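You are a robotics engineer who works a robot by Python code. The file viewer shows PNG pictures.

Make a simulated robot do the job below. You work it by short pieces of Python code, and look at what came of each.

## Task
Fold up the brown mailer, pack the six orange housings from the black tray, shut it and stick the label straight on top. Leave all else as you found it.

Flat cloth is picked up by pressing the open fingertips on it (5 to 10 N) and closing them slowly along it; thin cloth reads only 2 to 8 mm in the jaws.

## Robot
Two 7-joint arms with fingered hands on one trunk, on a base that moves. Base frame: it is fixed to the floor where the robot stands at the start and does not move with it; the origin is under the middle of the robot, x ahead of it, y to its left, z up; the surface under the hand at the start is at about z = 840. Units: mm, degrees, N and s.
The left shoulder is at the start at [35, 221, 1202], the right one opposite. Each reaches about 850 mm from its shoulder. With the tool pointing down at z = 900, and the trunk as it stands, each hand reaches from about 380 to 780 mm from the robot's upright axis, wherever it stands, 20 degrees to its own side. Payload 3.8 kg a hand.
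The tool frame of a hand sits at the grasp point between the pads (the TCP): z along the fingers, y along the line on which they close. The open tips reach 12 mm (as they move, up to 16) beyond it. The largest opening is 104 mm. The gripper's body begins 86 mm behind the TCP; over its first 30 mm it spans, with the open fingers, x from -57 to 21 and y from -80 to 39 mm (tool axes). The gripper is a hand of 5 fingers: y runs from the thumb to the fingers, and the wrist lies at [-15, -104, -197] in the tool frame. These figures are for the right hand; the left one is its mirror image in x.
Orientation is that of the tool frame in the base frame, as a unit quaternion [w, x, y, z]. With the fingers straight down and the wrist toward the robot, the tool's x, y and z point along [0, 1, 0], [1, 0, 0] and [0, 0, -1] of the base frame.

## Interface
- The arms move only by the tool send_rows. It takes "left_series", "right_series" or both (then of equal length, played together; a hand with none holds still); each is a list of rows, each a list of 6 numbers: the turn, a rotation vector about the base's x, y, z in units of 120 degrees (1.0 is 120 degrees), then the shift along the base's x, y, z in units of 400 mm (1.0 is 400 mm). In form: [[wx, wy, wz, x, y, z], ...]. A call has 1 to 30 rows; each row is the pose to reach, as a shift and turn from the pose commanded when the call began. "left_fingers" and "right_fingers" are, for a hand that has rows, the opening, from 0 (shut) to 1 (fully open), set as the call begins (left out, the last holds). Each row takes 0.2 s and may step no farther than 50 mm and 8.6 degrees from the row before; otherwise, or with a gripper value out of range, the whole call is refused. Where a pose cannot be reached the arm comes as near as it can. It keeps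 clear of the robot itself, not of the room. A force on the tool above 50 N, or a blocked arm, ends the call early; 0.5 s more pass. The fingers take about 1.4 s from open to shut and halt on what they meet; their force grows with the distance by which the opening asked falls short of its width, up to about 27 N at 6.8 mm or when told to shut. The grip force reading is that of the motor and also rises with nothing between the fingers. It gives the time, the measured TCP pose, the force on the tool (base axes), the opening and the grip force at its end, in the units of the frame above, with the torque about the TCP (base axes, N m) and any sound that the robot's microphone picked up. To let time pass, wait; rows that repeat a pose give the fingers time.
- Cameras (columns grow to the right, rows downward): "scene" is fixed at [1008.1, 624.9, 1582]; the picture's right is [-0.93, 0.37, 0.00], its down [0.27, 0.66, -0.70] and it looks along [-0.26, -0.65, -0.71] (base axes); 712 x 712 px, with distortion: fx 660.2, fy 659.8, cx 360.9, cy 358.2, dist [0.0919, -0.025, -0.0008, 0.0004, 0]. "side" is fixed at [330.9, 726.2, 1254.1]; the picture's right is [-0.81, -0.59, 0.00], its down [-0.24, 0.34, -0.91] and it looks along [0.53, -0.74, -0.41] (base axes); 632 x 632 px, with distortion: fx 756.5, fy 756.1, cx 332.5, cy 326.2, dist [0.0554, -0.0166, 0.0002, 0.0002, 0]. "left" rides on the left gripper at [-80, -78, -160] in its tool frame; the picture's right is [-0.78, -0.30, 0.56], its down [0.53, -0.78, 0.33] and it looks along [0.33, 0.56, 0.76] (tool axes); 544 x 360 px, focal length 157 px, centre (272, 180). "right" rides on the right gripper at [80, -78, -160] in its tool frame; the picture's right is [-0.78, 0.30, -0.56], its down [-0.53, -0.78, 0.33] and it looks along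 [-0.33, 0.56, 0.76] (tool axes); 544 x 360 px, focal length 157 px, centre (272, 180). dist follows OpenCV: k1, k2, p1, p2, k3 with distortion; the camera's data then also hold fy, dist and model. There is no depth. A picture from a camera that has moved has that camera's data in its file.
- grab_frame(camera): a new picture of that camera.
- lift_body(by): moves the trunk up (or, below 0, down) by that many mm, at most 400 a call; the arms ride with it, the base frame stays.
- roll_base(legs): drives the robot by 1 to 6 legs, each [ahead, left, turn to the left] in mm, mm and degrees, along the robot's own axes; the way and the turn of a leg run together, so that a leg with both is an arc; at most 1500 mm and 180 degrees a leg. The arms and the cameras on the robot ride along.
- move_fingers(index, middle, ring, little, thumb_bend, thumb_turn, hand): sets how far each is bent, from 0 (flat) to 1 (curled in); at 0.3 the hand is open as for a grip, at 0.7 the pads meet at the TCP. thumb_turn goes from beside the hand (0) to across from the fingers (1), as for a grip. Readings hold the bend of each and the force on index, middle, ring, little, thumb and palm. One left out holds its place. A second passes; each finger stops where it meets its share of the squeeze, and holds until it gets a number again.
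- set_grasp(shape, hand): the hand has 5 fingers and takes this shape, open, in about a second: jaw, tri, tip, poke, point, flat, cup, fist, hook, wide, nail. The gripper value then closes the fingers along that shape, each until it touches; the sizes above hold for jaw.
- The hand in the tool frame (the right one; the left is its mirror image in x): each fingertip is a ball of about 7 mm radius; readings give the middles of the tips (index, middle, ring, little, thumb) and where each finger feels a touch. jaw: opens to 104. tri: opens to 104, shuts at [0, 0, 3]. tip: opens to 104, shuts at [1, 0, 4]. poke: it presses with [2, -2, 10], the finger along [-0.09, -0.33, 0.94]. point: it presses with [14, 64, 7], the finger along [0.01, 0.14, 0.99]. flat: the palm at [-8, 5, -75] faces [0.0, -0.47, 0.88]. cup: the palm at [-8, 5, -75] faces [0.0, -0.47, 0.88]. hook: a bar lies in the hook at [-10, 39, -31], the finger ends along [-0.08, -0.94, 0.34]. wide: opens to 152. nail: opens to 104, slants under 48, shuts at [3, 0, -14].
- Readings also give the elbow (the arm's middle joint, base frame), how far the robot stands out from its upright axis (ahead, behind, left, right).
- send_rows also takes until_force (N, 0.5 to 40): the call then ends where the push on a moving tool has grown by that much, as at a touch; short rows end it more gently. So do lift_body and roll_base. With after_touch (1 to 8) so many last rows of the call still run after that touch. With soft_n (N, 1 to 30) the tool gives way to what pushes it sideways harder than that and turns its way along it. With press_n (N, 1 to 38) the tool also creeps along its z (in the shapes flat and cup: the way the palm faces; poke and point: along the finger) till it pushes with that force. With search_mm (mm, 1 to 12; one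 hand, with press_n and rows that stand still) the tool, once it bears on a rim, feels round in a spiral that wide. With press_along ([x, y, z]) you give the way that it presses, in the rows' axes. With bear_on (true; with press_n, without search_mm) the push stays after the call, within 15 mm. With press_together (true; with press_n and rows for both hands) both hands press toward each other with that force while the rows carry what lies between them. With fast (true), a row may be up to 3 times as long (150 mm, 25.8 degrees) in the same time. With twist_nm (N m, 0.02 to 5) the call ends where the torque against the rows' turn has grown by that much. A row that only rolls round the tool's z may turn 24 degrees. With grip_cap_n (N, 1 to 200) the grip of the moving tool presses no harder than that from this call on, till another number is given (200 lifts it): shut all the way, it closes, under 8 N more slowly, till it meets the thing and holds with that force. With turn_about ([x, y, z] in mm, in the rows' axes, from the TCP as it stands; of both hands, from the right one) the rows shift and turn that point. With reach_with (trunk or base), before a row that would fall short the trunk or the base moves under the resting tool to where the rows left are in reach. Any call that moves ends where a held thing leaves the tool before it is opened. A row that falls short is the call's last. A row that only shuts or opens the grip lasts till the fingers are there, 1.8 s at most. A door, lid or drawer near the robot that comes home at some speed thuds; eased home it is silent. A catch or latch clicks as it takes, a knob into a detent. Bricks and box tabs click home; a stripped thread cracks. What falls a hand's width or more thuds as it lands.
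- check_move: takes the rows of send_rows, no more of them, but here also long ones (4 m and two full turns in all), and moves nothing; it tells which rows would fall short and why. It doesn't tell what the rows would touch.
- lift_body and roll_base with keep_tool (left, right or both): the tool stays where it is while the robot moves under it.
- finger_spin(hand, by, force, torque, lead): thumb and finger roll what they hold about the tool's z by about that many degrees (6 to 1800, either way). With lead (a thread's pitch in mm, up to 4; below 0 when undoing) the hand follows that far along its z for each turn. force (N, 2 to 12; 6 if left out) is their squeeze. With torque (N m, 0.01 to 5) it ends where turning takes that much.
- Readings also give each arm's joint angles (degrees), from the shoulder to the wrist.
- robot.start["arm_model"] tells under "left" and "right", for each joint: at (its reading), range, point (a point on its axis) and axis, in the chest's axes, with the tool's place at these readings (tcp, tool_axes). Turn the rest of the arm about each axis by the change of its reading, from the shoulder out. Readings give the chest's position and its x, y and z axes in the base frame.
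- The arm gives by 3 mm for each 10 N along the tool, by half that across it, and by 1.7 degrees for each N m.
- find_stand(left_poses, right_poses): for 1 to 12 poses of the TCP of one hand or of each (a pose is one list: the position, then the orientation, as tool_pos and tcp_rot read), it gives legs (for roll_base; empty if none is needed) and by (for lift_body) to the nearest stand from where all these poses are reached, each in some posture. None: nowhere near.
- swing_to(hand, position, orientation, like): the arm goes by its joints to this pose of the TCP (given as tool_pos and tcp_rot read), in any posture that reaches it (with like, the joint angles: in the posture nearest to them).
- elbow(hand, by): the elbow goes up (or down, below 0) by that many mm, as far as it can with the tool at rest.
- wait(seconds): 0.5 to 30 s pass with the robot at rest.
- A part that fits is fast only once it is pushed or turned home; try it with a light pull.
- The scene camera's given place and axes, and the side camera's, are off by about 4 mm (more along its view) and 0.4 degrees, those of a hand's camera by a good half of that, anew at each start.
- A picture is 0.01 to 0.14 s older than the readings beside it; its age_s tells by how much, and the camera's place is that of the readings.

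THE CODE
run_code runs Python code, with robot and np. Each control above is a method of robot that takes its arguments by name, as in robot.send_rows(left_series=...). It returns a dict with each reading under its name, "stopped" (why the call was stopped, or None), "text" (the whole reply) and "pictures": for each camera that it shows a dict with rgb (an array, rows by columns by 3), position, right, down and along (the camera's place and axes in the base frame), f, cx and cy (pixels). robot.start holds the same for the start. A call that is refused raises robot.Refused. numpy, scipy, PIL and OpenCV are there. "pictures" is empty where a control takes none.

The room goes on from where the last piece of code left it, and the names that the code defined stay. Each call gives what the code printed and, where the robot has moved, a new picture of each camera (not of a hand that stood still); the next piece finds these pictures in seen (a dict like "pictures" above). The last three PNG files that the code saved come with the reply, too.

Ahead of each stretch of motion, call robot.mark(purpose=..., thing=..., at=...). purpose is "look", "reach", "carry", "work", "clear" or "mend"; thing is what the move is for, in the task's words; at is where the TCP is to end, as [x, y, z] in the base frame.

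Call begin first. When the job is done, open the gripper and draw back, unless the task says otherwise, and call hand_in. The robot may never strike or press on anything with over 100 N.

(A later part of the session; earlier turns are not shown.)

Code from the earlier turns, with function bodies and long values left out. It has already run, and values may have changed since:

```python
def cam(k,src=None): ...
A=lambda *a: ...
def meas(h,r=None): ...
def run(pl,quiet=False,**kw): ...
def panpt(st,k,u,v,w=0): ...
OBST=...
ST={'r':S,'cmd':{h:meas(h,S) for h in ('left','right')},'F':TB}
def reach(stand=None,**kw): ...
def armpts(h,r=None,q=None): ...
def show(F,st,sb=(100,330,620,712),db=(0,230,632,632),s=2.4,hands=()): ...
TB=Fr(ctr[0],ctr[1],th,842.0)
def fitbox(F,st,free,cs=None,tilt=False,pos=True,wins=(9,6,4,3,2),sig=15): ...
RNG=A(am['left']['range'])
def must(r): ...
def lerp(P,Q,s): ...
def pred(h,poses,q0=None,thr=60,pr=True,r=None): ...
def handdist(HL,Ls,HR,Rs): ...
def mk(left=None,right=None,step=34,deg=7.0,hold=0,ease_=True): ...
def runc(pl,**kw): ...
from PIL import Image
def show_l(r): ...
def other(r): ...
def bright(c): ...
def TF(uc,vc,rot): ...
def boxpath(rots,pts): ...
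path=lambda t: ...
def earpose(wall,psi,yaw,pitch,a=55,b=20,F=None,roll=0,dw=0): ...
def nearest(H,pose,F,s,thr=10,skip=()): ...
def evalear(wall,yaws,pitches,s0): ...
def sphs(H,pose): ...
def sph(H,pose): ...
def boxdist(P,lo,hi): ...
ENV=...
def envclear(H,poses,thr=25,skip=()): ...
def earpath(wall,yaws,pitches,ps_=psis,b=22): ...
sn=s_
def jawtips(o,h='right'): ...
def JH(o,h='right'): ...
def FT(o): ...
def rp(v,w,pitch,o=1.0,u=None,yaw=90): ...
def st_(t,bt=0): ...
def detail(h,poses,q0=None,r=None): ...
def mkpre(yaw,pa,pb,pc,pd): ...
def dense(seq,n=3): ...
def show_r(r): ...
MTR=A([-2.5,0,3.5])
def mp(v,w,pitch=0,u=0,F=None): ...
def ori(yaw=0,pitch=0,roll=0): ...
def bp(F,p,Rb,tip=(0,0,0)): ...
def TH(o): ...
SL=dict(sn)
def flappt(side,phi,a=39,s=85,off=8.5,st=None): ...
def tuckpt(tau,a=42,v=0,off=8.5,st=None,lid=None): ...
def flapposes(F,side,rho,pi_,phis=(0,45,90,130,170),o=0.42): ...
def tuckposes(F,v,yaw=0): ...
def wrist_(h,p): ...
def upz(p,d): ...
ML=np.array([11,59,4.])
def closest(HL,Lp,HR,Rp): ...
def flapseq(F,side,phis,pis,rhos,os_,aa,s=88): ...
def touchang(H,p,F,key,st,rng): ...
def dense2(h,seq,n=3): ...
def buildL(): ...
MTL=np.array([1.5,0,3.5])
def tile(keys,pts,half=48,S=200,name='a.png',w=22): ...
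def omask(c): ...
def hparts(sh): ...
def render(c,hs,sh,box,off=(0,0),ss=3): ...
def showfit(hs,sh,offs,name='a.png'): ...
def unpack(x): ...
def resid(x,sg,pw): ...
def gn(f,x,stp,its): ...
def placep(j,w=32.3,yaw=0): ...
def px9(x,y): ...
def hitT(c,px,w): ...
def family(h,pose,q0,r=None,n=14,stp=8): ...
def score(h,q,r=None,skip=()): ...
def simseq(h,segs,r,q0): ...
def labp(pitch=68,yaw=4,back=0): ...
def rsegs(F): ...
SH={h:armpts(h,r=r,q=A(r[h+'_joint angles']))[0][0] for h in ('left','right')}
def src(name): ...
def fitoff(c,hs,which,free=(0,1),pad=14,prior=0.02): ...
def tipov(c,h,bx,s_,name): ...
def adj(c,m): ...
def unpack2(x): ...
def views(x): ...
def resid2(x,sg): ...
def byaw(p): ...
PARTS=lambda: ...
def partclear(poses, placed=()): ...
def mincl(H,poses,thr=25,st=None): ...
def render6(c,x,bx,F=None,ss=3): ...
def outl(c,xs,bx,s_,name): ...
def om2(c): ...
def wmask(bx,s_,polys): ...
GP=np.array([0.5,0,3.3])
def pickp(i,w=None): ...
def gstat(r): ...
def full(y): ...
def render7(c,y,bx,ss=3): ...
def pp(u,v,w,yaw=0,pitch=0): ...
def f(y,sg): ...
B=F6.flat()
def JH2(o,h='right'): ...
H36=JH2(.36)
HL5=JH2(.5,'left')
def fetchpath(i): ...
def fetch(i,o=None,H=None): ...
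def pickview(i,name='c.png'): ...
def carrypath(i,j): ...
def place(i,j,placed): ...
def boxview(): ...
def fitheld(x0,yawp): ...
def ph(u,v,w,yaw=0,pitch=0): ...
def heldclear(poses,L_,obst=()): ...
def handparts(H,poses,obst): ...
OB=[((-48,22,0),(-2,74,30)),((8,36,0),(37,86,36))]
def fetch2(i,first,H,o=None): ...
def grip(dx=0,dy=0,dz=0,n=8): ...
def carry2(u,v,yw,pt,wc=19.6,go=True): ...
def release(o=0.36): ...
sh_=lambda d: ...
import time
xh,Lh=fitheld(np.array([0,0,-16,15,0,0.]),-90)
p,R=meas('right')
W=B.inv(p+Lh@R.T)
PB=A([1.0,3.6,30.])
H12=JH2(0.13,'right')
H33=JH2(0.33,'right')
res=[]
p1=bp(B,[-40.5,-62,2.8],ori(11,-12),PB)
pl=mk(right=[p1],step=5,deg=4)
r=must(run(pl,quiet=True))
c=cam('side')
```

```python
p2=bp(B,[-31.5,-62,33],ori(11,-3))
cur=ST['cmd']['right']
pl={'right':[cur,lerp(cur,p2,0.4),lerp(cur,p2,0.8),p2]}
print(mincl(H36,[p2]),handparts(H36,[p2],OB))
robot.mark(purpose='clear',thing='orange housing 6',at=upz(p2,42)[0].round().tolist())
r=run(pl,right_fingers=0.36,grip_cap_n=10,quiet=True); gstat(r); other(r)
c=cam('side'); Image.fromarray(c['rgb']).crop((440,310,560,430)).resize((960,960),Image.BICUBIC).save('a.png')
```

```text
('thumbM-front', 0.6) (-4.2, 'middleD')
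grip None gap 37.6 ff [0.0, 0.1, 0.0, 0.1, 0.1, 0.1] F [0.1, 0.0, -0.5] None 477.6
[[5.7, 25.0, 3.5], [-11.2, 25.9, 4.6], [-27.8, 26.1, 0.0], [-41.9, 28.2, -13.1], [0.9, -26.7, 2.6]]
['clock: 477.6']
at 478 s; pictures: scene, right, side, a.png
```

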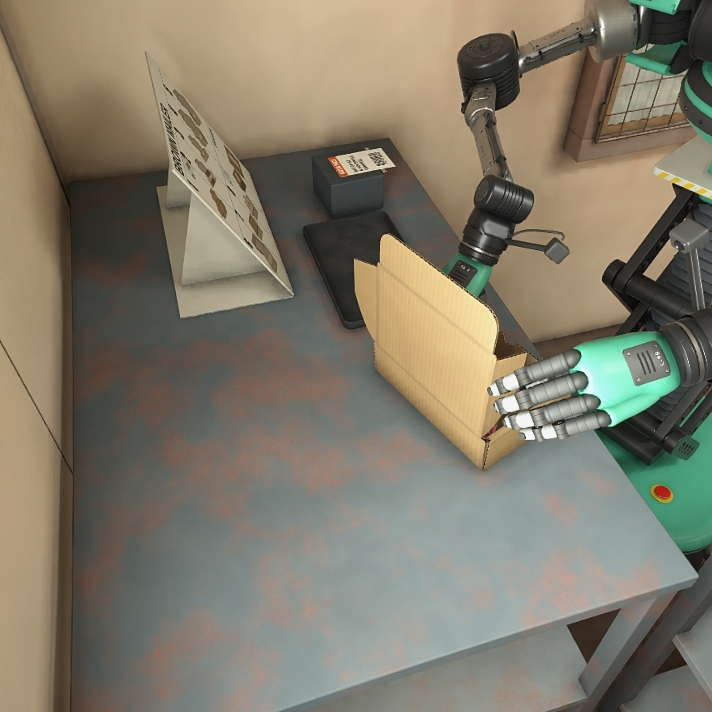

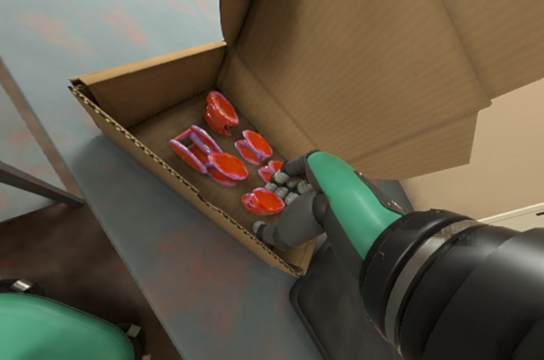

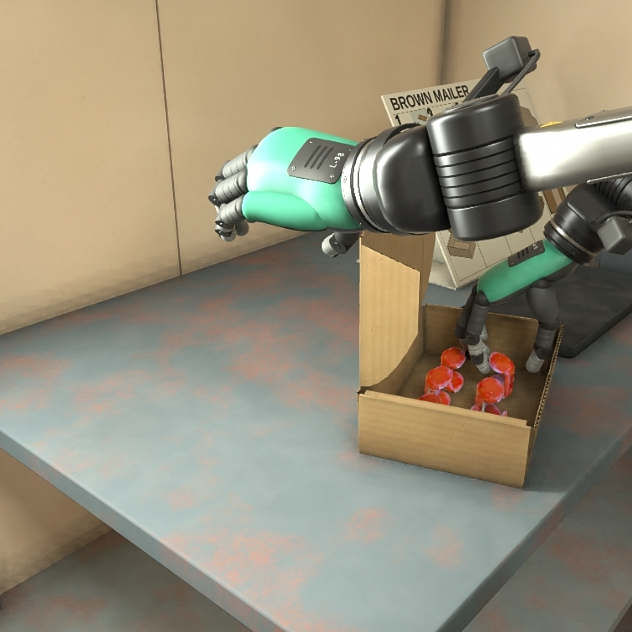

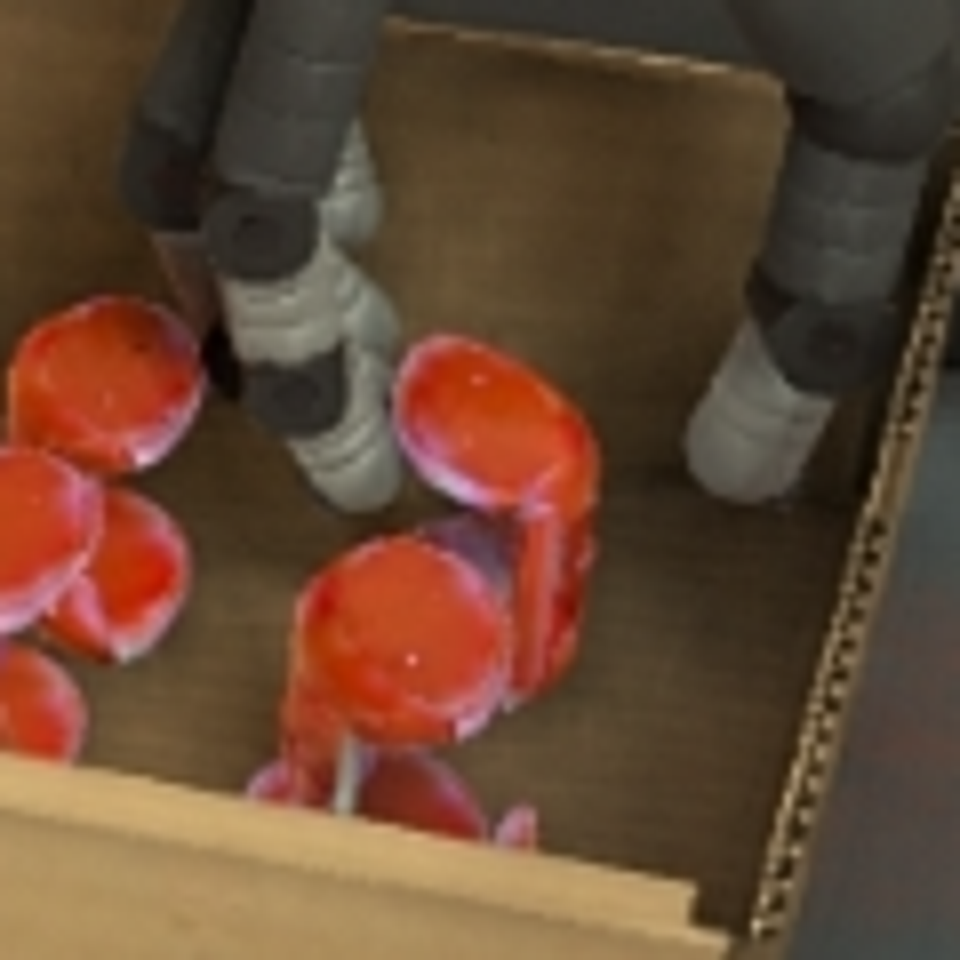

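```python
for n in ['panpt','panels','nearest','closest','handdist','JH2','TH','FT','sph','touchang','family','simseq','fake','iktrack','detail','armclear','curH']:
    try:
        print('#####',n); print(src(n))
    except Exception as e:
        print(n,'ERR',e)
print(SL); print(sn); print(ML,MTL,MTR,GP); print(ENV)
```

```text
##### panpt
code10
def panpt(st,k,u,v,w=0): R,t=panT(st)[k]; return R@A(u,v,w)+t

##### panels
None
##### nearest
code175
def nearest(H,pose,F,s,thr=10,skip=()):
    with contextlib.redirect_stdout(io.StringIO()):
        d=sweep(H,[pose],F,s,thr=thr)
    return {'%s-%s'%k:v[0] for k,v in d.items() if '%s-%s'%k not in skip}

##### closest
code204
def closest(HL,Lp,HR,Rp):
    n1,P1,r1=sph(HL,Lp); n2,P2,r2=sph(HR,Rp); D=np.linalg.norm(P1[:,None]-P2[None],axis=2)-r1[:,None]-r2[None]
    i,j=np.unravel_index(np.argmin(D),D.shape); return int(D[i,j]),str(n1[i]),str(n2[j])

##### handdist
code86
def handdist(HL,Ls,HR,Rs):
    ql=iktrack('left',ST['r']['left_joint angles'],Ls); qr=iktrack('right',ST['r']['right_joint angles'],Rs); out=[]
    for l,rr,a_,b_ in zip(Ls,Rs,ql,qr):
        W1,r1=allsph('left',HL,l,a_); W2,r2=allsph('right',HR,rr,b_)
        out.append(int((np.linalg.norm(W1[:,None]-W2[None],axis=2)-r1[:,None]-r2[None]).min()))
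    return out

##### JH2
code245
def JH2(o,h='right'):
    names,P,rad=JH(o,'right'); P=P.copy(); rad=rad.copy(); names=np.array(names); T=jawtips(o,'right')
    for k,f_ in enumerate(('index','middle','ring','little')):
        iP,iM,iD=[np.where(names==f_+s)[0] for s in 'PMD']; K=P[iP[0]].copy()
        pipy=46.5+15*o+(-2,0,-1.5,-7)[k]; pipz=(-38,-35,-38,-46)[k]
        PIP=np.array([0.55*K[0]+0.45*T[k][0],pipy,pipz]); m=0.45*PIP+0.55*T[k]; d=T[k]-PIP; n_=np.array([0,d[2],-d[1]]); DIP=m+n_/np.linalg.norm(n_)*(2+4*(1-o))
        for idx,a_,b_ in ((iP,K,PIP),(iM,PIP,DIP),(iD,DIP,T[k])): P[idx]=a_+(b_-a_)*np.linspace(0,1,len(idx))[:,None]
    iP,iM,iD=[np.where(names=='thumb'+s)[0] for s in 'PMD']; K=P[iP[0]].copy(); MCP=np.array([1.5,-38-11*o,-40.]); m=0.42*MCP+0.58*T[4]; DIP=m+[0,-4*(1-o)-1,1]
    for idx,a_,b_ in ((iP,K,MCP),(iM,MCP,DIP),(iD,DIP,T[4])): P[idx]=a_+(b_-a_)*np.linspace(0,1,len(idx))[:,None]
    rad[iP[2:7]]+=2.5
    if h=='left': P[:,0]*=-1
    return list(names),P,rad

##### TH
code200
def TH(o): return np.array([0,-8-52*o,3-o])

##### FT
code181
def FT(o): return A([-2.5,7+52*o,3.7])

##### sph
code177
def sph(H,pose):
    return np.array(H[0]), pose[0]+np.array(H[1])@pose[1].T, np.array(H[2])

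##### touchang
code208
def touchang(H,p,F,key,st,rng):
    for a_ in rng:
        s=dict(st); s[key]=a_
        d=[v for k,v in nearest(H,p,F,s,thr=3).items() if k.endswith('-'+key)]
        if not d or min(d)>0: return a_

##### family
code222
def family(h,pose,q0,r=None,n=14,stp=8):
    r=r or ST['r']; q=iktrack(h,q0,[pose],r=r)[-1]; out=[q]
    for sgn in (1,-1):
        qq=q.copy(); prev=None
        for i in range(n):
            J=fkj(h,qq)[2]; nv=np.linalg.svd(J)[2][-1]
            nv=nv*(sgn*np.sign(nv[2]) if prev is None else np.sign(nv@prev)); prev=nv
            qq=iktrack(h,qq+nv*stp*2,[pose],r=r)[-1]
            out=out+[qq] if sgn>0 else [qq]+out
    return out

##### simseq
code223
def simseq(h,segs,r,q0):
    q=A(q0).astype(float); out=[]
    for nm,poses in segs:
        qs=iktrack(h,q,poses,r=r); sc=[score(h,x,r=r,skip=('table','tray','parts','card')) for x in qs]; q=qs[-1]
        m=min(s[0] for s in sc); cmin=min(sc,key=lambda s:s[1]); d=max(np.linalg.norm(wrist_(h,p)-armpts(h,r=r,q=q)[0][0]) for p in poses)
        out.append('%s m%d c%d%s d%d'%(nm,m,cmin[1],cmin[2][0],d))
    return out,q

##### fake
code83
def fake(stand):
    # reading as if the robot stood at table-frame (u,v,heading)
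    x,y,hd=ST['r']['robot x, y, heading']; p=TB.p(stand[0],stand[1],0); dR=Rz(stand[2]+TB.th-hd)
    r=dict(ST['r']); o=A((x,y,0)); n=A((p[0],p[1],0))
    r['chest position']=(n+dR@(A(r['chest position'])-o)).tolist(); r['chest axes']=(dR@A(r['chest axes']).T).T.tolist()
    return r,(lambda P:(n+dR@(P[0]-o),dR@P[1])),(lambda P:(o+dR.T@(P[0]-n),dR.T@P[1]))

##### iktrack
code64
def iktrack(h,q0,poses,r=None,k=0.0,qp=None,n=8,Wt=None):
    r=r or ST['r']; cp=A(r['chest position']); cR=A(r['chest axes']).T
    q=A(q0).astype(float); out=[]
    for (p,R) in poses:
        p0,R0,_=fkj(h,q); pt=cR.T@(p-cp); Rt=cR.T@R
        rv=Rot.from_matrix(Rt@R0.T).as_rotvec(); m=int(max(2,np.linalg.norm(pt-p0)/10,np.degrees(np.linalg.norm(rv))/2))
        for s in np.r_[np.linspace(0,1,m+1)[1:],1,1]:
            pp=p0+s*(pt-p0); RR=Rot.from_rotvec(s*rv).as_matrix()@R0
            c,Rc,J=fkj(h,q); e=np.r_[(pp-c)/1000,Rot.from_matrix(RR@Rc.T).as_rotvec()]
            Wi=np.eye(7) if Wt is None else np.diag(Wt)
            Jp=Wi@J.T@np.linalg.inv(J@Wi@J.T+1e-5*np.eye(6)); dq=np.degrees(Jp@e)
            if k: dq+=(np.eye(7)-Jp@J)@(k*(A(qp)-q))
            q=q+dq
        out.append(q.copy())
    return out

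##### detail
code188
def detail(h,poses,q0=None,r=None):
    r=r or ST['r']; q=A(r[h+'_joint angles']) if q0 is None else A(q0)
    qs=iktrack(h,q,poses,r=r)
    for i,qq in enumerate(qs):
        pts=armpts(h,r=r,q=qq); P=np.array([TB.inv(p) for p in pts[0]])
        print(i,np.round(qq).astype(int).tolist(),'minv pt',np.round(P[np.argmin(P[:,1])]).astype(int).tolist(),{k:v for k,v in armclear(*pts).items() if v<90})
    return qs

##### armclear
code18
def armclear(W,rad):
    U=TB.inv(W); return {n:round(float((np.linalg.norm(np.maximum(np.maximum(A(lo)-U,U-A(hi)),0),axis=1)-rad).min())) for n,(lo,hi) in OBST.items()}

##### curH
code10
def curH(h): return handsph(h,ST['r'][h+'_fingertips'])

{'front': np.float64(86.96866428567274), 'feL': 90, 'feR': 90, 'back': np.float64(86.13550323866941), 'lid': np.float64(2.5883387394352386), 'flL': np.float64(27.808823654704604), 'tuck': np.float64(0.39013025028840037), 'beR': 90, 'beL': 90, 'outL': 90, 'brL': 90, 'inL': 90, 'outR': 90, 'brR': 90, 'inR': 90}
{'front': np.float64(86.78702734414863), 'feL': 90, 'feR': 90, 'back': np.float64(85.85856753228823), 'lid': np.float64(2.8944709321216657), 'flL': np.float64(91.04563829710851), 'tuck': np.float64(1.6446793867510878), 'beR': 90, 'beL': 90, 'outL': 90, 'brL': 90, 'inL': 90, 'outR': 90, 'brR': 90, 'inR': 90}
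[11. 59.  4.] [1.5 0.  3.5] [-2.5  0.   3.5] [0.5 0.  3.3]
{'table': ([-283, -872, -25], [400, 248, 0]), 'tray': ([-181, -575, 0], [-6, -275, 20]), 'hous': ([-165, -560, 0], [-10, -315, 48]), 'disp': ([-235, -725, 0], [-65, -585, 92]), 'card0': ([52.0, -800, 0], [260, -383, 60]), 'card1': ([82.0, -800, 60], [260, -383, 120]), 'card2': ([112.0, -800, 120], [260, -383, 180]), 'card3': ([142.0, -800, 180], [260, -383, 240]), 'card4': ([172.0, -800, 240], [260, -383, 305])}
at 478 s; pictures: none, as the robot has not moved
```

```python
import linecache
print(src('src'))
ks=[k for k in linecache.cache if 'code' in k and len(k)<20]; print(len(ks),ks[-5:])
```

```text
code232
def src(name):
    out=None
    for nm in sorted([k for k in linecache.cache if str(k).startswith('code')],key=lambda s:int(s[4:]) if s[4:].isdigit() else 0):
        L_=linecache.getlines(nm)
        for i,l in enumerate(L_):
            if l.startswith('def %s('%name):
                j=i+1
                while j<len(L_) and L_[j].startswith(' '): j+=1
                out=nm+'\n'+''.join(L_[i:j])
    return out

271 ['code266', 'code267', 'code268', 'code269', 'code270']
at 478 s; pictures: none, as the robot has not moved
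```

```python
print(src('panT')); print(src('sweep')); print(src('boxlines'));
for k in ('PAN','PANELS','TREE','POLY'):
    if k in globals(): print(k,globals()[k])
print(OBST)
```

```text
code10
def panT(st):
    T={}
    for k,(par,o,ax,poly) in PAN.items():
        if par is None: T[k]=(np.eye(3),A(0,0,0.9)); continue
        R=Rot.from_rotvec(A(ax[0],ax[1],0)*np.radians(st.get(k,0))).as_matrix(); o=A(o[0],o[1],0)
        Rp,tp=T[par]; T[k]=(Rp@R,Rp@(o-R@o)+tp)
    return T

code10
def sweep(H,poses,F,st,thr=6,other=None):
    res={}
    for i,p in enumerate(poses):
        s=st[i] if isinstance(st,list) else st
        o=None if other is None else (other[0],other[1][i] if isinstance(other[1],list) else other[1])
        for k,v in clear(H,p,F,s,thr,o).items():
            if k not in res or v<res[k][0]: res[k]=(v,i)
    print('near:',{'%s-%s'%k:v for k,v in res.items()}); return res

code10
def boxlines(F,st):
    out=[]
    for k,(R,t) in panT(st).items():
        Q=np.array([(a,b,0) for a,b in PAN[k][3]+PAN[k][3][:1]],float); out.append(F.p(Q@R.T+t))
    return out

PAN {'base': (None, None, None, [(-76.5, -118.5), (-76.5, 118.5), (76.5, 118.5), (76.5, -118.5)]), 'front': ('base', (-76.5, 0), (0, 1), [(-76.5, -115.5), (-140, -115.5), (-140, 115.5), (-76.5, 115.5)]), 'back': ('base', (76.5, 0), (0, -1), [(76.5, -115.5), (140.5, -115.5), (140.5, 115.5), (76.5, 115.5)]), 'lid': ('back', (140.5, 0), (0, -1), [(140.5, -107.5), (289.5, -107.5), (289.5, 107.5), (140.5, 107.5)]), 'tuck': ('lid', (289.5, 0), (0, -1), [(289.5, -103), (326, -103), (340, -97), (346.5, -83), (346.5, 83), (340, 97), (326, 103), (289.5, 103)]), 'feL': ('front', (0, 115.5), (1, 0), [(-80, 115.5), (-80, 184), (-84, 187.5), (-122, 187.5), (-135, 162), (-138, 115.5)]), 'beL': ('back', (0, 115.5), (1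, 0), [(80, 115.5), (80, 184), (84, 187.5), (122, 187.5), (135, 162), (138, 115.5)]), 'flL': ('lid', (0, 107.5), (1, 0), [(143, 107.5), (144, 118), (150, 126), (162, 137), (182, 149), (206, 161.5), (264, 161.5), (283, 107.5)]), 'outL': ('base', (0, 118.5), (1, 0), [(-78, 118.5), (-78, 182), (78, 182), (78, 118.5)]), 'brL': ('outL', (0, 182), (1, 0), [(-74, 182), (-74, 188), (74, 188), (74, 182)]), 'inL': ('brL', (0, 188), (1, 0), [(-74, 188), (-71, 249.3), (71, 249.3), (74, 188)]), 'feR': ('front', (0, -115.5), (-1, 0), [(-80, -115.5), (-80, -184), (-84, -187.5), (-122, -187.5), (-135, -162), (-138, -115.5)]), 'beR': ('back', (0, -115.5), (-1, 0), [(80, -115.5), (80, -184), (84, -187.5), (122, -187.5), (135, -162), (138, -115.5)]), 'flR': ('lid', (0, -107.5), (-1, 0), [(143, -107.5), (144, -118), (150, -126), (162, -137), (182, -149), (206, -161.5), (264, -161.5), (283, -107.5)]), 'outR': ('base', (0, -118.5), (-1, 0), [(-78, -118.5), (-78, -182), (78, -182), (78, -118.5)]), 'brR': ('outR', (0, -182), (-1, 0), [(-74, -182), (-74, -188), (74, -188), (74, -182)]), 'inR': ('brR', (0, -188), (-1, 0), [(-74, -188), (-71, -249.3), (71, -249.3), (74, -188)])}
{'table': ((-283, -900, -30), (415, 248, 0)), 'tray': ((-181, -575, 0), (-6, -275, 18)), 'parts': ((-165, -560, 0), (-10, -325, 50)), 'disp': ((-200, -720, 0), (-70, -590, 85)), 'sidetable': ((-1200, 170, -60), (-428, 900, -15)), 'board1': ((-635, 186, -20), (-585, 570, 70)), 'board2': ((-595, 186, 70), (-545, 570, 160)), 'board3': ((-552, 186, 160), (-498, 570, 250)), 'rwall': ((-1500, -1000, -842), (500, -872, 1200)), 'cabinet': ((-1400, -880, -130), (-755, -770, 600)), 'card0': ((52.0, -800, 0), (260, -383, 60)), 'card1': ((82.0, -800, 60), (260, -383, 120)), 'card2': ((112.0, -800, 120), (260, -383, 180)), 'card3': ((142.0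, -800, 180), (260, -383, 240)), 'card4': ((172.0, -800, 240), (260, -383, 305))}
at 478 s; pictures: none, as the robot has not moved
```

```python
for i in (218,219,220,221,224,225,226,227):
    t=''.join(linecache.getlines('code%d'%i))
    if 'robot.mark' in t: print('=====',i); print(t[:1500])
F6,s2=fitbox(B,sn,['front','back','lid','flL','tuck','flR'])
print(TB.inv(F6.flat().o),F6.flat().th-TB.th, TB.inv(B.o),B.th-TB.th)
a,b=show(F6.flat(),s2,sb=(330,170,650,500),db=(300,130,632,500),s=2.5)
```

```text
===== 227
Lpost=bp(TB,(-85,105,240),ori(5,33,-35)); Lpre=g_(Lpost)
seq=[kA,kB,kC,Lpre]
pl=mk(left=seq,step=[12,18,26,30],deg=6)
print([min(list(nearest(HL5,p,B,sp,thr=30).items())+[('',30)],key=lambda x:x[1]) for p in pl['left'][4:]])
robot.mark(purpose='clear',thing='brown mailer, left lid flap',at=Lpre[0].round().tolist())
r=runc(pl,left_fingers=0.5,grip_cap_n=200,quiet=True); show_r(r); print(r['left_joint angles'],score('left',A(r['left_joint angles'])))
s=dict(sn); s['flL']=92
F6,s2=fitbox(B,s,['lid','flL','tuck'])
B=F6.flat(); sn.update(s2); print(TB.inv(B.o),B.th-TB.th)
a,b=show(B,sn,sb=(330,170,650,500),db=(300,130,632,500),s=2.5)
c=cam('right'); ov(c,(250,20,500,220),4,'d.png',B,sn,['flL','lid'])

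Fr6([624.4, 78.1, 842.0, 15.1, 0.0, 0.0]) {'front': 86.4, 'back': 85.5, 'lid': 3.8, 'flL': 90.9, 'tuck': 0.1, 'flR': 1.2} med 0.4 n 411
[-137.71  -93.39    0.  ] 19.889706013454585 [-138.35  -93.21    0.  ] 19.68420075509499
at 478 s; pictures: a.png, b.png
```

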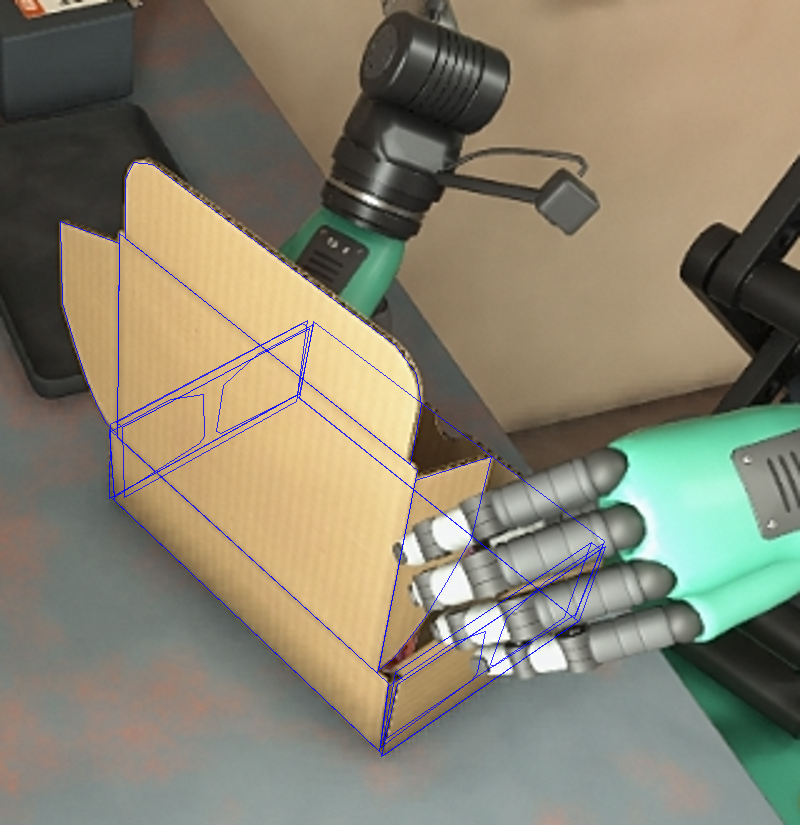

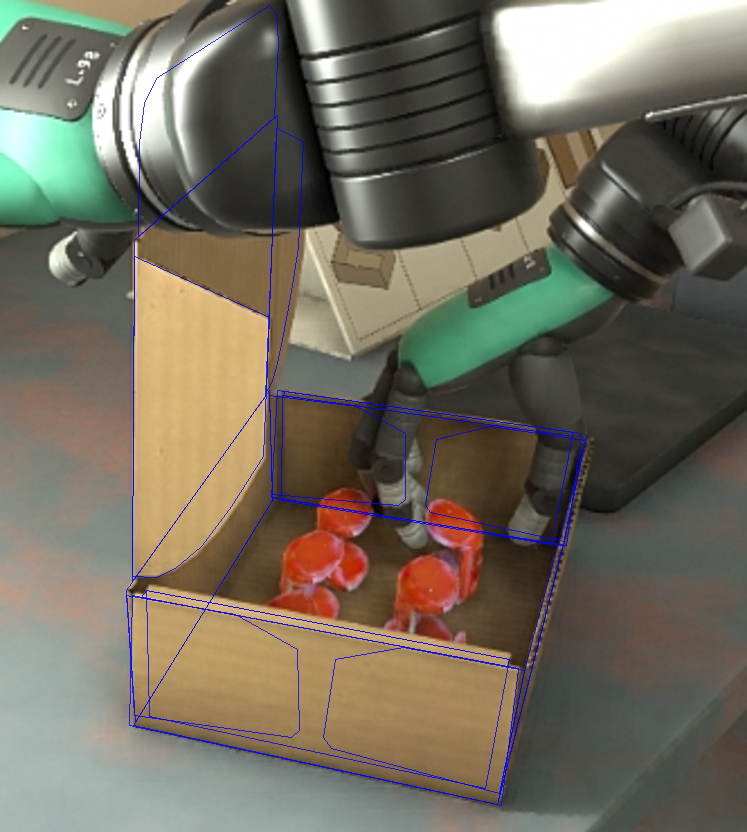

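```python
B=F6.flat(); sn.update(s2)
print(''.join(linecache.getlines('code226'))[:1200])
print(src('allsph')); print(src('armpts')); print(src('wrist_')); print(SH)
for h in ('left','right'): print(h,ST['r'][h+'_joint angles'],B.inv(armpts(h)[0][0]).round(),B.inv(meas(h)[0]).round())
print(RNG)
```

```text
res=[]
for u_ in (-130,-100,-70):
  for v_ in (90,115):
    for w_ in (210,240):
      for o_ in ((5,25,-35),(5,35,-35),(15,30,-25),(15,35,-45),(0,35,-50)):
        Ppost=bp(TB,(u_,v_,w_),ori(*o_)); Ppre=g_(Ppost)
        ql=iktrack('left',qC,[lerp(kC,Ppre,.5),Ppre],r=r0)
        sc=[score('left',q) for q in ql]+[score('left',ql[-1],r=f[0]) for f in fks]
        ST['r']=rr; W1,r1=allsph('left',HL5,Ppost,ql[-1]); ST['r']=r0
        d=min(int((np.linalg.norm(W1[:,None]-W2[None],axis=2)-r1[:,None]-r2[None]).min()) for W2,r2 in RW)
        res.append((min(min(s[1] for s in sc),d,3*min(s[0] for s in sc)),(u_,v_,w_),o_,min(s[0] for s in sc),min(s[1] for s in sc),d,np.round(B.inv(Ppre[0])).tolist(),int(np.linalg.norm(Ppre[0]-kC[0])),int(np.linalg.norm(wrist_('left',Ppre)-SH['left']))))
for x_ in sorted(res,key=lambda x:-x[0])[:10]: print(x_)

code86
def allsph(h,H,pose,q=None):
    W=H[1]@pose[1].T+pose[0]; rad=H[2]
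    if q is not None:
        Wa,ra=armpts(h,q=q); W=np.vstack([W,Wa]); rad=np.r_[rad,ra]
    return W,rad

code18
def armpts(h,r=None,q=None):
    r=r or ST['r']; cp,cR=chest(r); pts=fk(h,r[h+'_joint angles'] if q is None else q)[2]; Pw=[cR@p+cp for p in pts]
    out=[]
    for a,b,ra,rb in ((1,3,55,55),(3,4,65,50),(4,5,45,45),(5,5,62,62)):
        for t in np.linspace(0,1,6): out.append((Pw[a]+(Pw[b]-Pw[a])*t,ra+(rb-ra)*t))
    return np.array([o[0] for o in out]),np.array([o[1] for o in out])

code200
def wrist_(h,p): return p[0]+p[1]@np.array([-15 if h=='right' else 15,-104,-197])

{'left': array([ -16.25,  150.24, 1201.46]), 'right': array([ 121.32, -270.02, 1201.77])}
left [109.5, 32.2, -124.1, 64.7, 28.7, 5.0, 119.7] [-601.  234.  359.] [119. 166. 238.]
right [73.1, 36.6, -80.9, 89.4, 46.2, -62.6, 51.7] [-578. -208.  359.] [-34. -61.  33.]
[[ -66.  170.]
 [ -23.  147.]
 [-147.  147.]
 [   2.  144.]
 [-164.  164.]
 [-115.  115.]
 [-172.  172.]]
at 478 s; pictures: none, as the robot has not moved
```

```python
SH={h:armpts(h)[0][0] for h in ('left','right')}
OB=[((-48,22,0),(-2,74,30)),((8,36,0),(37,86,36)),((14,-23,0),(41,28,36)),((12,-77,0),(39,-27,36)),((-42,-32,0),(-14,20,36)),((-42,-84,0),(-12,-32,36))]
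SL=dict(sn); SL.update(flR=0,tuck=0)
HR4=JH2(0.4,'right'); HL3=JH2(0.3,'left'); HL0=JH2(0.02,'left'); HR0=JH2(0.04,'right'); HL45=JH2(0.45,'left')
def dist(h,ps): return [int(np.linalg.norm(wrist_(h,p)-SH[h])) for p in ps]
phis=[2,25,50,75,100,125]
def buildR(s=98):
    fr=flapseq(B,'R',phis,[40,38,34,30,25,21],[47,49,52,55,56,56],[0.4]*6,[44,42,41,40,39,39],s=s)
    app=[bp(B,[10,-180,72+s],ori(0,36,42),TH(.4)),bp(B,[66,-178,67+s],ori(0,41,46),TH(.4))]
    k1=bp(B,[47,-75,58+s],ori(0,19,57),TH(.4)); k2=bp(B,[77,-69,57+s],ori(0,20,55),MTR)
    return app,fr,k1,k2
app,fr,k1,k2=buildR()
print(dist('right',app+fr+[k1,k2]))
for ph_,p in zip(phis,fr):
    t=touchang(HR4,p,B,'flR',SL,range(ph_,180,2)); s=dict(SL); s['flR']=t
    print(ph_,t,nearest(HR4,p,B,s,thr=9))
cur=ST['cmd']['right']
up=[(cur[0]+B.R@A([2,0,14.]),cur[1]),bp(B,[-30,-66,88],ori(9,4,4)),bp(B,[-18,-130,140],ori(4,20,22))]
qs=detail('right',up+app+fr+[k1,k2])
for vh in (0,20,40):
  for yw in (-10,0):
    Lh_=bp(B,[-79.5,vh,44],ori(yw,10),MTL)
    print(vh,yw,handparts(HL3,[Lh_],OB),handparts(HL0,[Lh_],OB),nearest(HL3,Lh_,B,sn,thr=12),handdist(HL0,[Lh_]*4,HR4,[fr[0],fr[3],k1,k2]),dist('left',[Lh_]))
```

```text
[428, 478, 501, 488, 480, 478, 485, 496, 504, 504]
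2 32 {'thumbP-flR': 3.2, 'thumbM-flR': 1.5, 'thumbD-flR': 7.3}
25 43 {'thumbM-flR': 1.4, 'thumbD-flR': 2.4}
50 58 {'thumbM-flR': 1.3, 'thumbD-flR': 1.8}
75 77 {'thumbM-flR': 4.4, 'thumbD-flR': 1.0}
100 102 {'thumbD-flR': 1.0}
125 127 {'indexD-lid': 8.3, 'indexD-flR': 8.5, 'thumbD-flR': 1.0}
0 [74, 36, -80, 89, 48, -64, 51] minv pt [-333, -530, 275] {}
1 [74, 42, -77, 98, 44, -62, 57] minv pt [-337, -560, 282] {}
2 [65, 61, -69, 109, 33, -42, 77] minv pt [-378, -649, 284] {}
3 [49, 63, -53, 104, 6, -29, 111] minv pt [-402, -667, 260] {}
4 [49, 51, -49, 91, -3, -25, 114] minv pt [-387, -623, 228] {}
5 [53, 45, -52, 84, -2, -25, 112] minv pt [-372, -591, 224] {}
6 [52, 48, -52, 88, 1, -25, 113] minv pt [-377, -605, 227] {}
7 [53, 51, -55, 90, 8, -23, 112] minv pt [-378, -616, 236] {}
8 [55, 52, -58, 91, 15, -20, 111] minv pt [-375, -619, 244] {}
9 [63, 52, -67, 89, 26, -17, 106] minv pt [-364, -613, 262] {}
10 [71, 51, -76, 85, 37, -14, 101] minv pt [-352, -601, 282] {}
11 [73, 48, -79, 83, 40, -13, 99] minv pt [-346, -589, 283] {}
12 [70, 46, -75, 83, 34, -17, 101] minv pt [-346, -578, 271] {}
0 -10 (11.0, 'middleD') (18.2, 'middleD') {} [118, 113, 104, 94] [456]
0 0 (12.0, 'middleD') (19.0, 'middleD') {} [93, 89, 84, 69] [463]
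20 -10 (11.8, 'middleD') (18.7, 'middleD') {} [135, 131, 116, 107] [448]
20 0 (12.2, 'indexD') (19.6, 'middleD') {} [110, 107, 100, 84] [454]
40 -10 (12.1, 'middleD') (18.8, 'middleD') {} [152, 150, 129, 119] [440]
40 0 (12.7, 'middleD') (19.6, 'middleD') {} [127, 125, 117, 100] [445]
at 478 s; pictures: none, as the robot has not moved
```

```python
def stl(lam,tau=103): s=dict(sn); s.update(lid=lam,tuck=tau,flR=91,flL=91); return s
def cl_all(H,p,lams=(4,25,50,75,95),skip=()):
    best=(99,'')
    for l in lams:
        for k,v in nearest(H,p,B,stl(l),thr=20).items():
            if k.split('-')[1] in('back',) and k.split('-')[0] in('indexD','middleD'): continue
            if v<best[0]: best=(v,k)
    return best
t0=time.time(); res=[]
for o in (0.55,1.0):
  H=JH2(o,'right'); Ti=jawtips(o,'right')[0]
  for yw in (25,40,55,70):
    for pt in (-15,0,15):
      for rl in (0,20,40):
        for vb in (-95,):
          p=bp(B,[88.5,vb,48],ori(yw,pt,rl),Ti)
          d=dist('right',[p])[0]
          if d>600: continue
          res.append((cl_all(H,p,lams=(4,50,95)),o,yw,pt,rl,vb,d))
res.sort(key=lambda x:-x[0][0])
for x in res[:20]: print(x)
print(time.time()-t0)
```

```text
((1.0, 'indexP-lid'), 0.55, 25, 0, 20, -95, 591)
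((-0.9, 'indexM-lid'), 1.0, 25, 15, 40, -95, 569)
((-1.6, 'indexP-lid'), 0.55, 40, 15, 20, -95, 598)
((-5.3, 'indexP-lid'), 0.55, 25, 15, 20, -95, 555)
((-5.8, 'indexP-lid'), 1.0, 40, 15, 20, -95, 584)
((-6.0, 'indexP-lid'), 1.0, 25, 0, 20, -95, 571)
((-8.7, 'indexP-flR'), 0.55, 55, 15, 0, -95, 598)
((-8.7, 'indexM-lid'), 1.0, 55, 15, 0, -95, 589)
((-8.8, 'thumbD-outR'), 0.55, 25, 15, 40, -95, 587)
((-9.0, 'indexP-lid'), 1.0, 25, 15, 20, -95, 537)
((-9.2, 'indexP-flR'), 0.55, 40, 15, 0, -95, 558)
((-9.8, 'indexP-flR'), 1.0, 40, 0, 0, -95, 565)
((-9.9, 'indexP-flR'), 1.0, 25, 15, 0, -95, 511)
((-9.9, 'indexP-flR'), 1.0, 40, 15, 0, -95, 544)
((-10.0, 'indexP-flR'), 1.0, 55, 0, 0, -95, 600)
((-11.5, 'palm-flR'), 0.55, 40, 0, 0, -95, 583)
((-12.8, 'palm-flR'), 0.55, 25, 15, 0, -95, 528)
((-12.9, 'palm-flR'), 1.0, 25, 0, 0, -95, 539)
((-13.4, 'palm-flR'), 0.55, 25, 0, 0, -95, 560)
((-14.7, 'palm-flR'), 1.0, 25, -15, 0, -95, 586)
0.29576873779296875
at 478 s; pictures: none, as the robot has not moved
```

```python
res=[]
for o in (0.4,0.55,0.75,1.0):
  H=JH2(o,'right'); Ti=jawtips(o,'right')[0]
  for yw in (5,15,25,35,45,55):
    for pt in (-15,-8,0,8,15,25):
      for rl in (0,10,20,30,40,50):
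        for vb in (-103,):
          p=bp(B,[88.5,vb,48],ori(yw,pt,rl),Ti)
          d=dist('right',[p])[0]
          if d>595: continue
          res.append((cl_all(H,p,lams=(15,50,95)),cl_all(H,p,lams=(4,))[0],o,yw,pt,rl,vb,d))
res.sort(key=lambda x:-x[0][0])
for x in res[:25]: print(x)
```

```text
((4.9, 'indexD-flR'), 4.4, 0.4, 35, 15, 20, -103, 589)
((4.9, 'indexD-flR'), 6.4, 0.55, 25, 0, 20, -103, 592)
((4.9, 'indexD-flR'), 3.2, 0.55, 25, 8, 20, -103, 571)
((4.9, 'indexD-flR'), 6.5, 0.55, 25, 8, 30, -103, 588)
((4.9, 'indexD-flR'), -6.1, 0.55, 35, 0, 10, -103, 595)
((4.9, 'indexD-flR'), 5.1, 0.75, 15, -8, 20, -103, 585)
((4.9, 'indexD-flR'), 1.7, 0.75, 15, 0, 20, -103, 559)
((4.9, 'indexD-flR'), 3.0, 0.75, 25, 0, 20, -103, 583)
((4.8, 'palm-lid'), -3.4, 0.4, 25, 0, 10, -103, 581)
((4.8, 'middleD-beR'), 4.8, 0.75, 15, 0, 30, -103, 573)
((4.7, 'palm-lid'), -6.7, 0.75, 25, -8, 10, -103, 589)
((4.6, 'indexD-lid'), 4.6, 0.75, 25, 8, 30, -103, 580)
((4.5, 'middleD-beR'), 4.5, 0.75, 15, 0, 40, -103, 588)
((4.4, 'indexD-lid'), 2.5, 0.55, 35, 15, 20, -103, 584)
((4.4, 'thumbD-outR'), 4.4, 0.75, 25, 15, 40, -103, 580)
((4.3, 'indexD-lid'), 1.1, 0.55, 25, 15, 20, -103, 556)
((4.2, 'indexD-lid'), 4.2, 1.0, 15, -8, 30, -103, 587)
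((4.0, 'indexD-lid'), 4.0, 0.55, 35, 25, 30, -103, 585)
((3.6, 'indexD-lid'), 1.8, 0.75, 35, 8, 20, -103, 590)
((3.6, 'indexM-back'), 3.6, 1.0, 15, 0, 50, -103, 594)
((3.5, 'indexD-lid'), 0.4, 0.75, 25, 8, 20, -103, 562)
((3.4, 'thumbD-outR'), 2.4, 0.4, 35, 25, 20, -103, 574)
((3.4, 'palm-lid'), -7.5, 0.55, 25, 0, 10, -103, 575)
((3.4, 'indexD-lid'), 1.2, 1.0, 15, -8, 20, -103, 572)
((3.3, 'indexP-lid'), -6.5, 0.4, 35, 8, 10, -103, 583)
at 478 s; pictures: none, as the robot has not moved
```

```python
OT=0.55; HLT=JH2(OT,'left'); HR55=JH2(0.55,'right')
def rhold(u=30,v=-119.5,w=72,yw=-4,pt=5,rl=40,o=0.55): return bp(B,[u,v,w],ori(yw,pt,rl),jawtips(o,'right')[0])
p=rhold(); print(np.round([B.inv(p[0]+p[1]@t) for t in jawtips(0.55,'right')],1).tolist(),dist('right',[p]))
for l in (4,30,60,75,92): print(l,nearest(HR55,p,B,stl(l),thr=8))
vt=8
def tk(tau,a,pt,lam=None,yw=-8,rl=0,du=0,dw=0): return bp(B,tuckpt(tau,a=a,v=vt,lid=lam)+A([du,0,dw]),ori(yw,pt,rl),TH(OT))
sw=[tk(-4,46,30,rl=-10,du=4),tk(20,44,30,rl=-10),tk(48,41,29,rl=-9),tk(76,38,28,rl=-8),tk(102,36,27,rl=-6)]
print(dist('left',sw),handdist(HLT,sw,HR0,[k2]*5))
for t_,p in zip((0,20,48,76,102),sw):
    t=touchang(HLT,p,B,'tuck',SL,range(t_,180,2)); s=dict(SL); s.update(tuck=t,flR=172)
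    print(t_,t,nearest(HLT,p,B,s,thr=9),nearest(HR0,k2,B,s,thr=12,skip=()) if t_>70 else '')
cl=[tk(102,36,pt,lam=l,rl=rl) for l,pt,rl in ((20,28,-4),(40,29,-2),(58,30,0),(70,28,0),(77,20,0))]
print(dist('left',cl),handdist(HLT,cl,HR55,[rhold()]*5))
for l,p in zip((20,40,58,70,77),cl): print(l,nearest(HLT,p,B,stl(l,102),thr=12),B.inv(p[0]+p[1]@TH(OT)).round(1),panpt(stl(l,102),'tuck',346.5,0,0).round(1))
print(panpt(sn,'front',-140,0,0))
qs=detail('left',[bp(B,[-79.5,20,44],ori(-6,10),MTL),bp(B,[-60,15,200],ori(-8,25,-5),MTL),bp(B,[50,vt,292],ori(-8,32,-10),TH(OT))]+sw+cl)
```

```text
[[30.0, -119.5, 72.0], [29.2, -132.1, 60.7], [28.7, -147.4, 53.1], [25.1, -168.8, 55.5], [-41.9, -115.7, 64.1]] [470]
4 {'thumbM-feR': 7.6, 'thumbD-feR': -7.0, 'indexD-beR': 3.1, 'indexD-outR': -0.2, 'middleD-outR': 5.7, 'thumbM-outR': 4.3, 'thumbD-outR': -6.1, 'indexD-brR': -0.2, 'middleD-brR': 6.2, 'thumbM-brR': 4.3, 'thumbD-brR': -8.6, 'indexD-inR': 2.4, 'thumbM-inR': 7.9, 'thumbD-inR': -5.7}
30 {'thumbM-feR': 7.6, 'thumbD-feR': -7.0, 'indexD-beR': 3.1, 'indexD-flR': 7.2, 'indexD-outR': -0.2, 'middleD-outR': 5.7, 'thumbM-outR': 4.3, 'thumbD-outR': -6.1, 'indexD-brR': -0.2, 'middleD-brR': 6.2, 'thumbM-brR': 4.3, 'thumbD-brR': -8.6, 'indexD-inR': 2.4, 'thumbM-inR': 7.9, 'thumbD-inR': -5.7}
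60 {'thumbM-feR': 7.6, 'thumbD-feR': -7.0, 'indexD-beR': 3.1, 'indexD-flR': 4.5, 'indexD-outR': -0.2, 'middleD-outR': 5.7, 'thumbM-outR': 4.3, 'thumbD-outR': -6.1, 'indexD-brR': -0.2, 'middleD-brR': 6.2, 'thumbM-brR': 4.3, 'thumbD-brR': -8.6, 'indexD-inR': 2.4, 'thumbM-inR': 7.9, 'thumbD-inR': -5.7}
75 {'indexD-lid': 8.0, 'thumbM-feR': 7.6, 'thumbD-feR': -7.0, 'indexD-beR': 3.1, 'indexD-flR': 4.3, 'thumbD-flR': -0.0, 'indexD-outR': -0.2, 'middleD-outR': 5.7, 'thumbM-outR': 4.3, 'thumbD-outR': -6.1, 'indexD-brR': -0.2, 'middleD-brR': 6.2, 'thumbM-brR': 4.3, 'thumbD-brR': -8.6, 'indexD-inR': 2.4, 'thumbM-inR': 7.9, 'thumbD-inR': -5.7}
92 {'indexD-lid': 5.1, 'thumbD-lid': 1.3, 'thumbM-feR': 7.6, 'thumbD-feR': -7.0, 'indexD-beR': 3.1, 'indexD-flR': 5.1, 'thumbD-flR': -0.6, 'indexD-outR': -0.2, 'middleD-outR': 5.7, 'thumbM-outR': 4.3, 'thumbD-outR': -6.1, 'indexD-brR': -0.2, 'middleD-brR': 6.2, 'thumbM-brR': 4.3, 'thumbD-brR': -8.6, 'indexD-inR': 2.4, 'thumbM-inR': 7.9, 'thumbD-inR': -5.7}
[575, 553, 538, 531, 532] [80, 77, 70, 60, 46]
0 10 {'thumbM-tuck': 0.6, 'thumbD-tuck': 2.7} 
20 30 {'thumbM-tuck': 0.3, 'thumbD-tuck': 0.8} 
48 50 {'thumbM-tuck': 0.5, 'thumbD-tuck': 1.0} 
76 78 {'thumbM-tuck': 8.8, 'thumbD-tuck': 0.9} {'indexP-lid': 2.5, 'indexM-lid': 8.0, 'indexD-lid': -5.1, 'middleM-lid': 9.3, 'middleD-lid': -4.9, 'ringM-lid': 8.2, 'ringD-lid': -5.2, 'littleM-lid': 9.9, 'littleD-lid': -7.6, 'thumbD-lid': 6.5, 'indexP-tuck': 6.8, 'indexP-flR': 2.6, 'indexM-flR': 11.3, 'indexD-flR': 0.6, 'middleM-flR': 11.4, 'middleD-flR': -0.5, 'ringM-flR': 8.5, 'ringD-flR': -2.6, 'littleM-flR': 9.9, 'littleD-flR': -7.6, 'thumbD-flR': 0.5}
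102 104 {'thumbD-tuck': 0.9} {'indexP-lid': 2.5, 'indexM-lid': 8.0, 'indexD-lid': -5.1, 'middleM-lid': 9.3, 'middleD-lid': -4.9, 'ringM-lid': 8.2, 'ringD-lid': -5.2, 'littleM-lid': 9.9, 'littleD-lid': -7.6, 'thumbD-lid': 6.5, 'indexP-tuck': 6.8, 'thumbP-tuck': 6.5, 'indexP-flR': 2.6, 'indexM-flR': 11.3, 'indexD-flR': 0.6, 'middleM-flR': 11.4, 'middleD-flR': -0.5, 'ringM-flR': 8.5, 'ringD-flR': -2.6, 'littleM-flR': 9.9, 'littleD-flR': -7.6, 'thumbD-flR': 0.5}
[493, 456, 440, 443, 460] [83, 74, 78, 84, 71]
20 {'thumbD-tuck': -0.4} [  6.    8.  199.2] [ -8.8   0.  182. ]
40 {'thumbD-tuck': -0.4} [-35.5   8.  165.3] [-43.4   0.  144. ]
58 {'thumbD-tuck': -0.4} [-60.8   8.  124.2] [-61.8   0.  101.5]
70 {'indexD-lid': 11.2, 'middleD-lid': 11.9, 'thumbD-tuck': -0.4} [-70.1   8.   93.3] [-66.4   0.   70.9]
77 {'thumbD-front': 4.2, 'indexD-lid': -2.1, 'middleD-lid': -1.9, 'ringD-lid': 2.6, 'thumbM-tuck': 11.2, 'thumbD-tuck': -0.4} [-72.5   8.   74.6] [-66.    0.   52.9]
[-80.52   0.    64.27]
0 [116, 8, -137, 99, 43, -46, 114] minv pt [-356, -122, 224] {}
1 [131, 18, -131, 110, 37, -49, 118] minv pt [-380, -112, 336] {}
2 [129, 10, -130, 76, 52, -30, 102] minv pt [-783, -78, 359] {}
3 [120, 2, -133, 56, 66, -23, 88] minv pt [-783, -78, 359] {}
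4 [123, 5, -132, 66, 57, -25, 97] minv pt [-783, -78, 359] {}
5 [124, 7, -132, 71, 54, -28, 101] minv pt [-783, -78, 359] {}
6 [124, 7, -132, 74, 51, -29, 102] minv pt [-783, -78, 359] {}
7 [123, 6, -133, 74, 51, -30, 102] minv pt [-783, -78, 359] {}
8 [125, 9, -132, 87, 41, -38, 111] minv pt [-290, -91, 342] {}
9 [124, 11, -132, 97, 31, -47, 118] minv pt [-331, -111, 306] {}
10 [120, 10, -134, 101, 24, -54, 124] minv pt [-356, -125, 263] {}
11 [117, 9, -135, 101, 23, -55, 125] minv pt [-360, -127, 238] {}
12 [117, 7, -135, 96, 33, -47, 118] minv pt [-341, -123, 239] {}
at 478 s; pictures: none, as the robot has not moved
```

```python
cur=ST['cmd']['right']
Rw=[(cur[0]+B.R@A([2,0,14.]),cur[1]),bp(B,[-29,-66,84],ori(9,2,3)),bp(B,[-14,-128,142],ori(4,20,22)),bp(B,[-4,-172,168],ori(0,33,39),TH(.4)),app[0]]
LH=bp(B,[-79,20,44],ori(-6,10),MTL)
Lc=ST['cmd']['left']
Lw=[lerp(Lc,bp(B,[20,165,205],ori(-10,28,-28),MTL),0.3),bp(B,[20,165,205],ori(-10,28,-28),MTL),bp(B,[-62,92,146],ori(-8,16,-13),MTL),bp(B,[-79,22,88],ori(-6,10),MTL),LH]
pl=mk(left=Lw,right=Rw,step=[18,32,38,32,17],deg=7.5)
print(len(pl['left']))
print('R',mincl(H36,pl['right'][2:]),handparts(H36,pl['right'][2:],OB),[np.round(B.inv(p[0])).tolist() for p in pl['right'][:6]])
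print('L',mincl(HL5,pl['left'][:5]),mincl(HL3,pl['left'][3:]),handparts(HL3,pl['left'],OB))
print(handdist(HL3,pl['left'],H36,pl['right']))
pred('left',Lw); pred('right',Rw)
reach(left=Lw,right=Rw)
```

```text
15
R ('littleD-brR', 5.7) (7.9, 'indexD') [[-32.0, -62.0, 36.0], [-31.0, -62.0, 43.0], [-30.0, -62.0, 54.0], [-29.0, -64.0, 70.0], [-28.0, -68.0, 86.0], [-24.0, -85.0, 102.0]]
L ('', 25) ('thumbD-front', 13.2) (12.1, 'middleD')
[199, 187, 171, 154, 141, 132, 126, 120, 113, 104, 99, 102, 114, 123, 128]
  left q_end [113, 11, -133, 99, 42, -48, 110] margin [47, 34, 14, 33, 116, 67, 55] {}
  right q_end [49, 63, -53, 104, 6, -29, 111] margin [95, 59, 67, 36, 116, 51, 61] {}
every row is in reach
left fingertips at the last pose, as now bent (base frame): [[574.0, 74.0, 894.0], [572.0, 91.0, 894.0], [567.0, 107.0, 897.0], [565.0, 122.0, 910.0], [506.0, 69.0, 883.0]]
right fingertips at the last pose, as now bent (base frame): [[726.0, -97.0, 1038.0], [731.0, -110.0, 1027.0], [732.0, -124.0, 1019.0], [731.0, -143.0, 1017.0], [681.0, -93.0, 1012.0]]
at 478 s; pictures: scene, side
```

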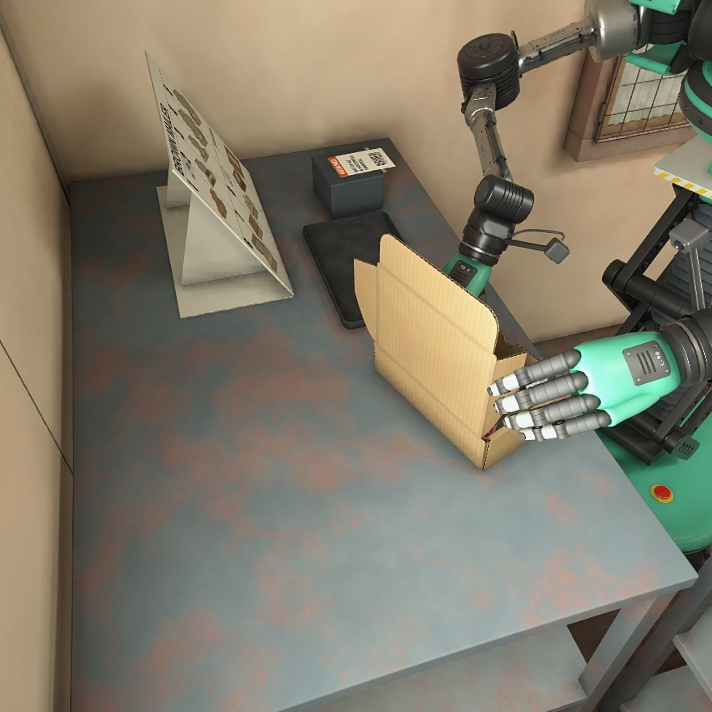

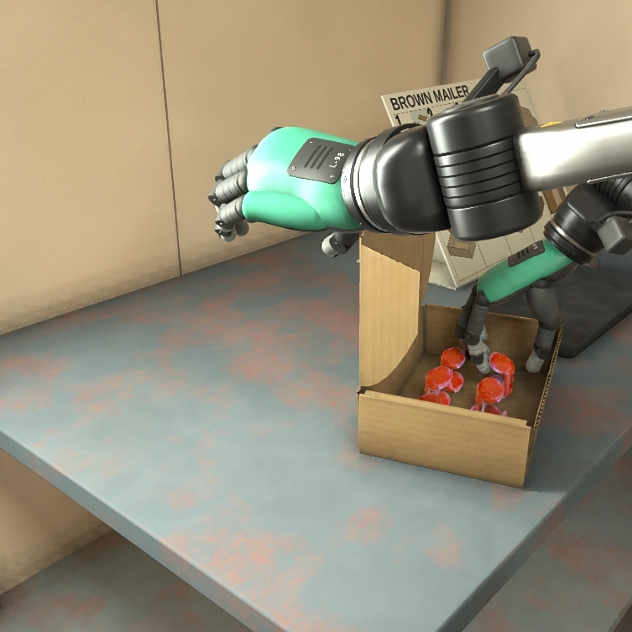

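```python
Rw[0]=(cur[0]+B.R@A([3.5,0,12.]),cur[1])
pl=mk(left=Lw,right=Rw,step=[17,32,38,32,17],deg=7.5)
robot.mark(purpose='reach',thing='brown mailer, front wall (hold) and right lid flap',at=app[0][0].round().tolist())
r=runc(pl,left_fingers=0.3,quiet=True); show_l(r); show_r(r); other(r)
F6,s2=fitbox(B,sn,['front','back','lid','flL','tuck','flR'])
print(TB.inv(F6.flat().o),F6.flat().th-TB.th)
a,b=show(F6.flat(),s2,sb=(330,170,650,500),db=(300,130,632,500),s=2.5)
```

```text
None F [0.2, -0.5, 0.3] ff [0.0, 0.1, 0.0, 0.0, 0.1, 0.0] gap 31.2 []
[[-60.0, 10.0, 52.3], [-58.3, 26.8, 52.4], [-57.2, 42.4, 56.0], [-104.5, 20.0, 45.1]]
None F [0.4, 0.3, 0.0] ff [0.0, 0.1, 0.0, 0.0, 0.0, 0.0] gap 37.6 LF [0.2, -0.5, 0.3] []
[[52.5, -197.3, 196.2], [53.8, -209.6, 184.6], [51.2, -224.5, 176.3], [10.2, -180.9, 170.9]]
['clock: 481.9']
Fr6([623.7, 77.8, 842.0, 14.8, 0.0, 0.0]) {'front': 87.0, 'back': 84.8, 'lid': 4.8, 'flL': 89.9, 'tuck': 0.1, 'flR': 2.4} med 0.44 n 528
[-138.45  -93.82    0.  ] 19.65085665531156
at 482 s; pictures: scene, right, left, side, a.png, b.png
```

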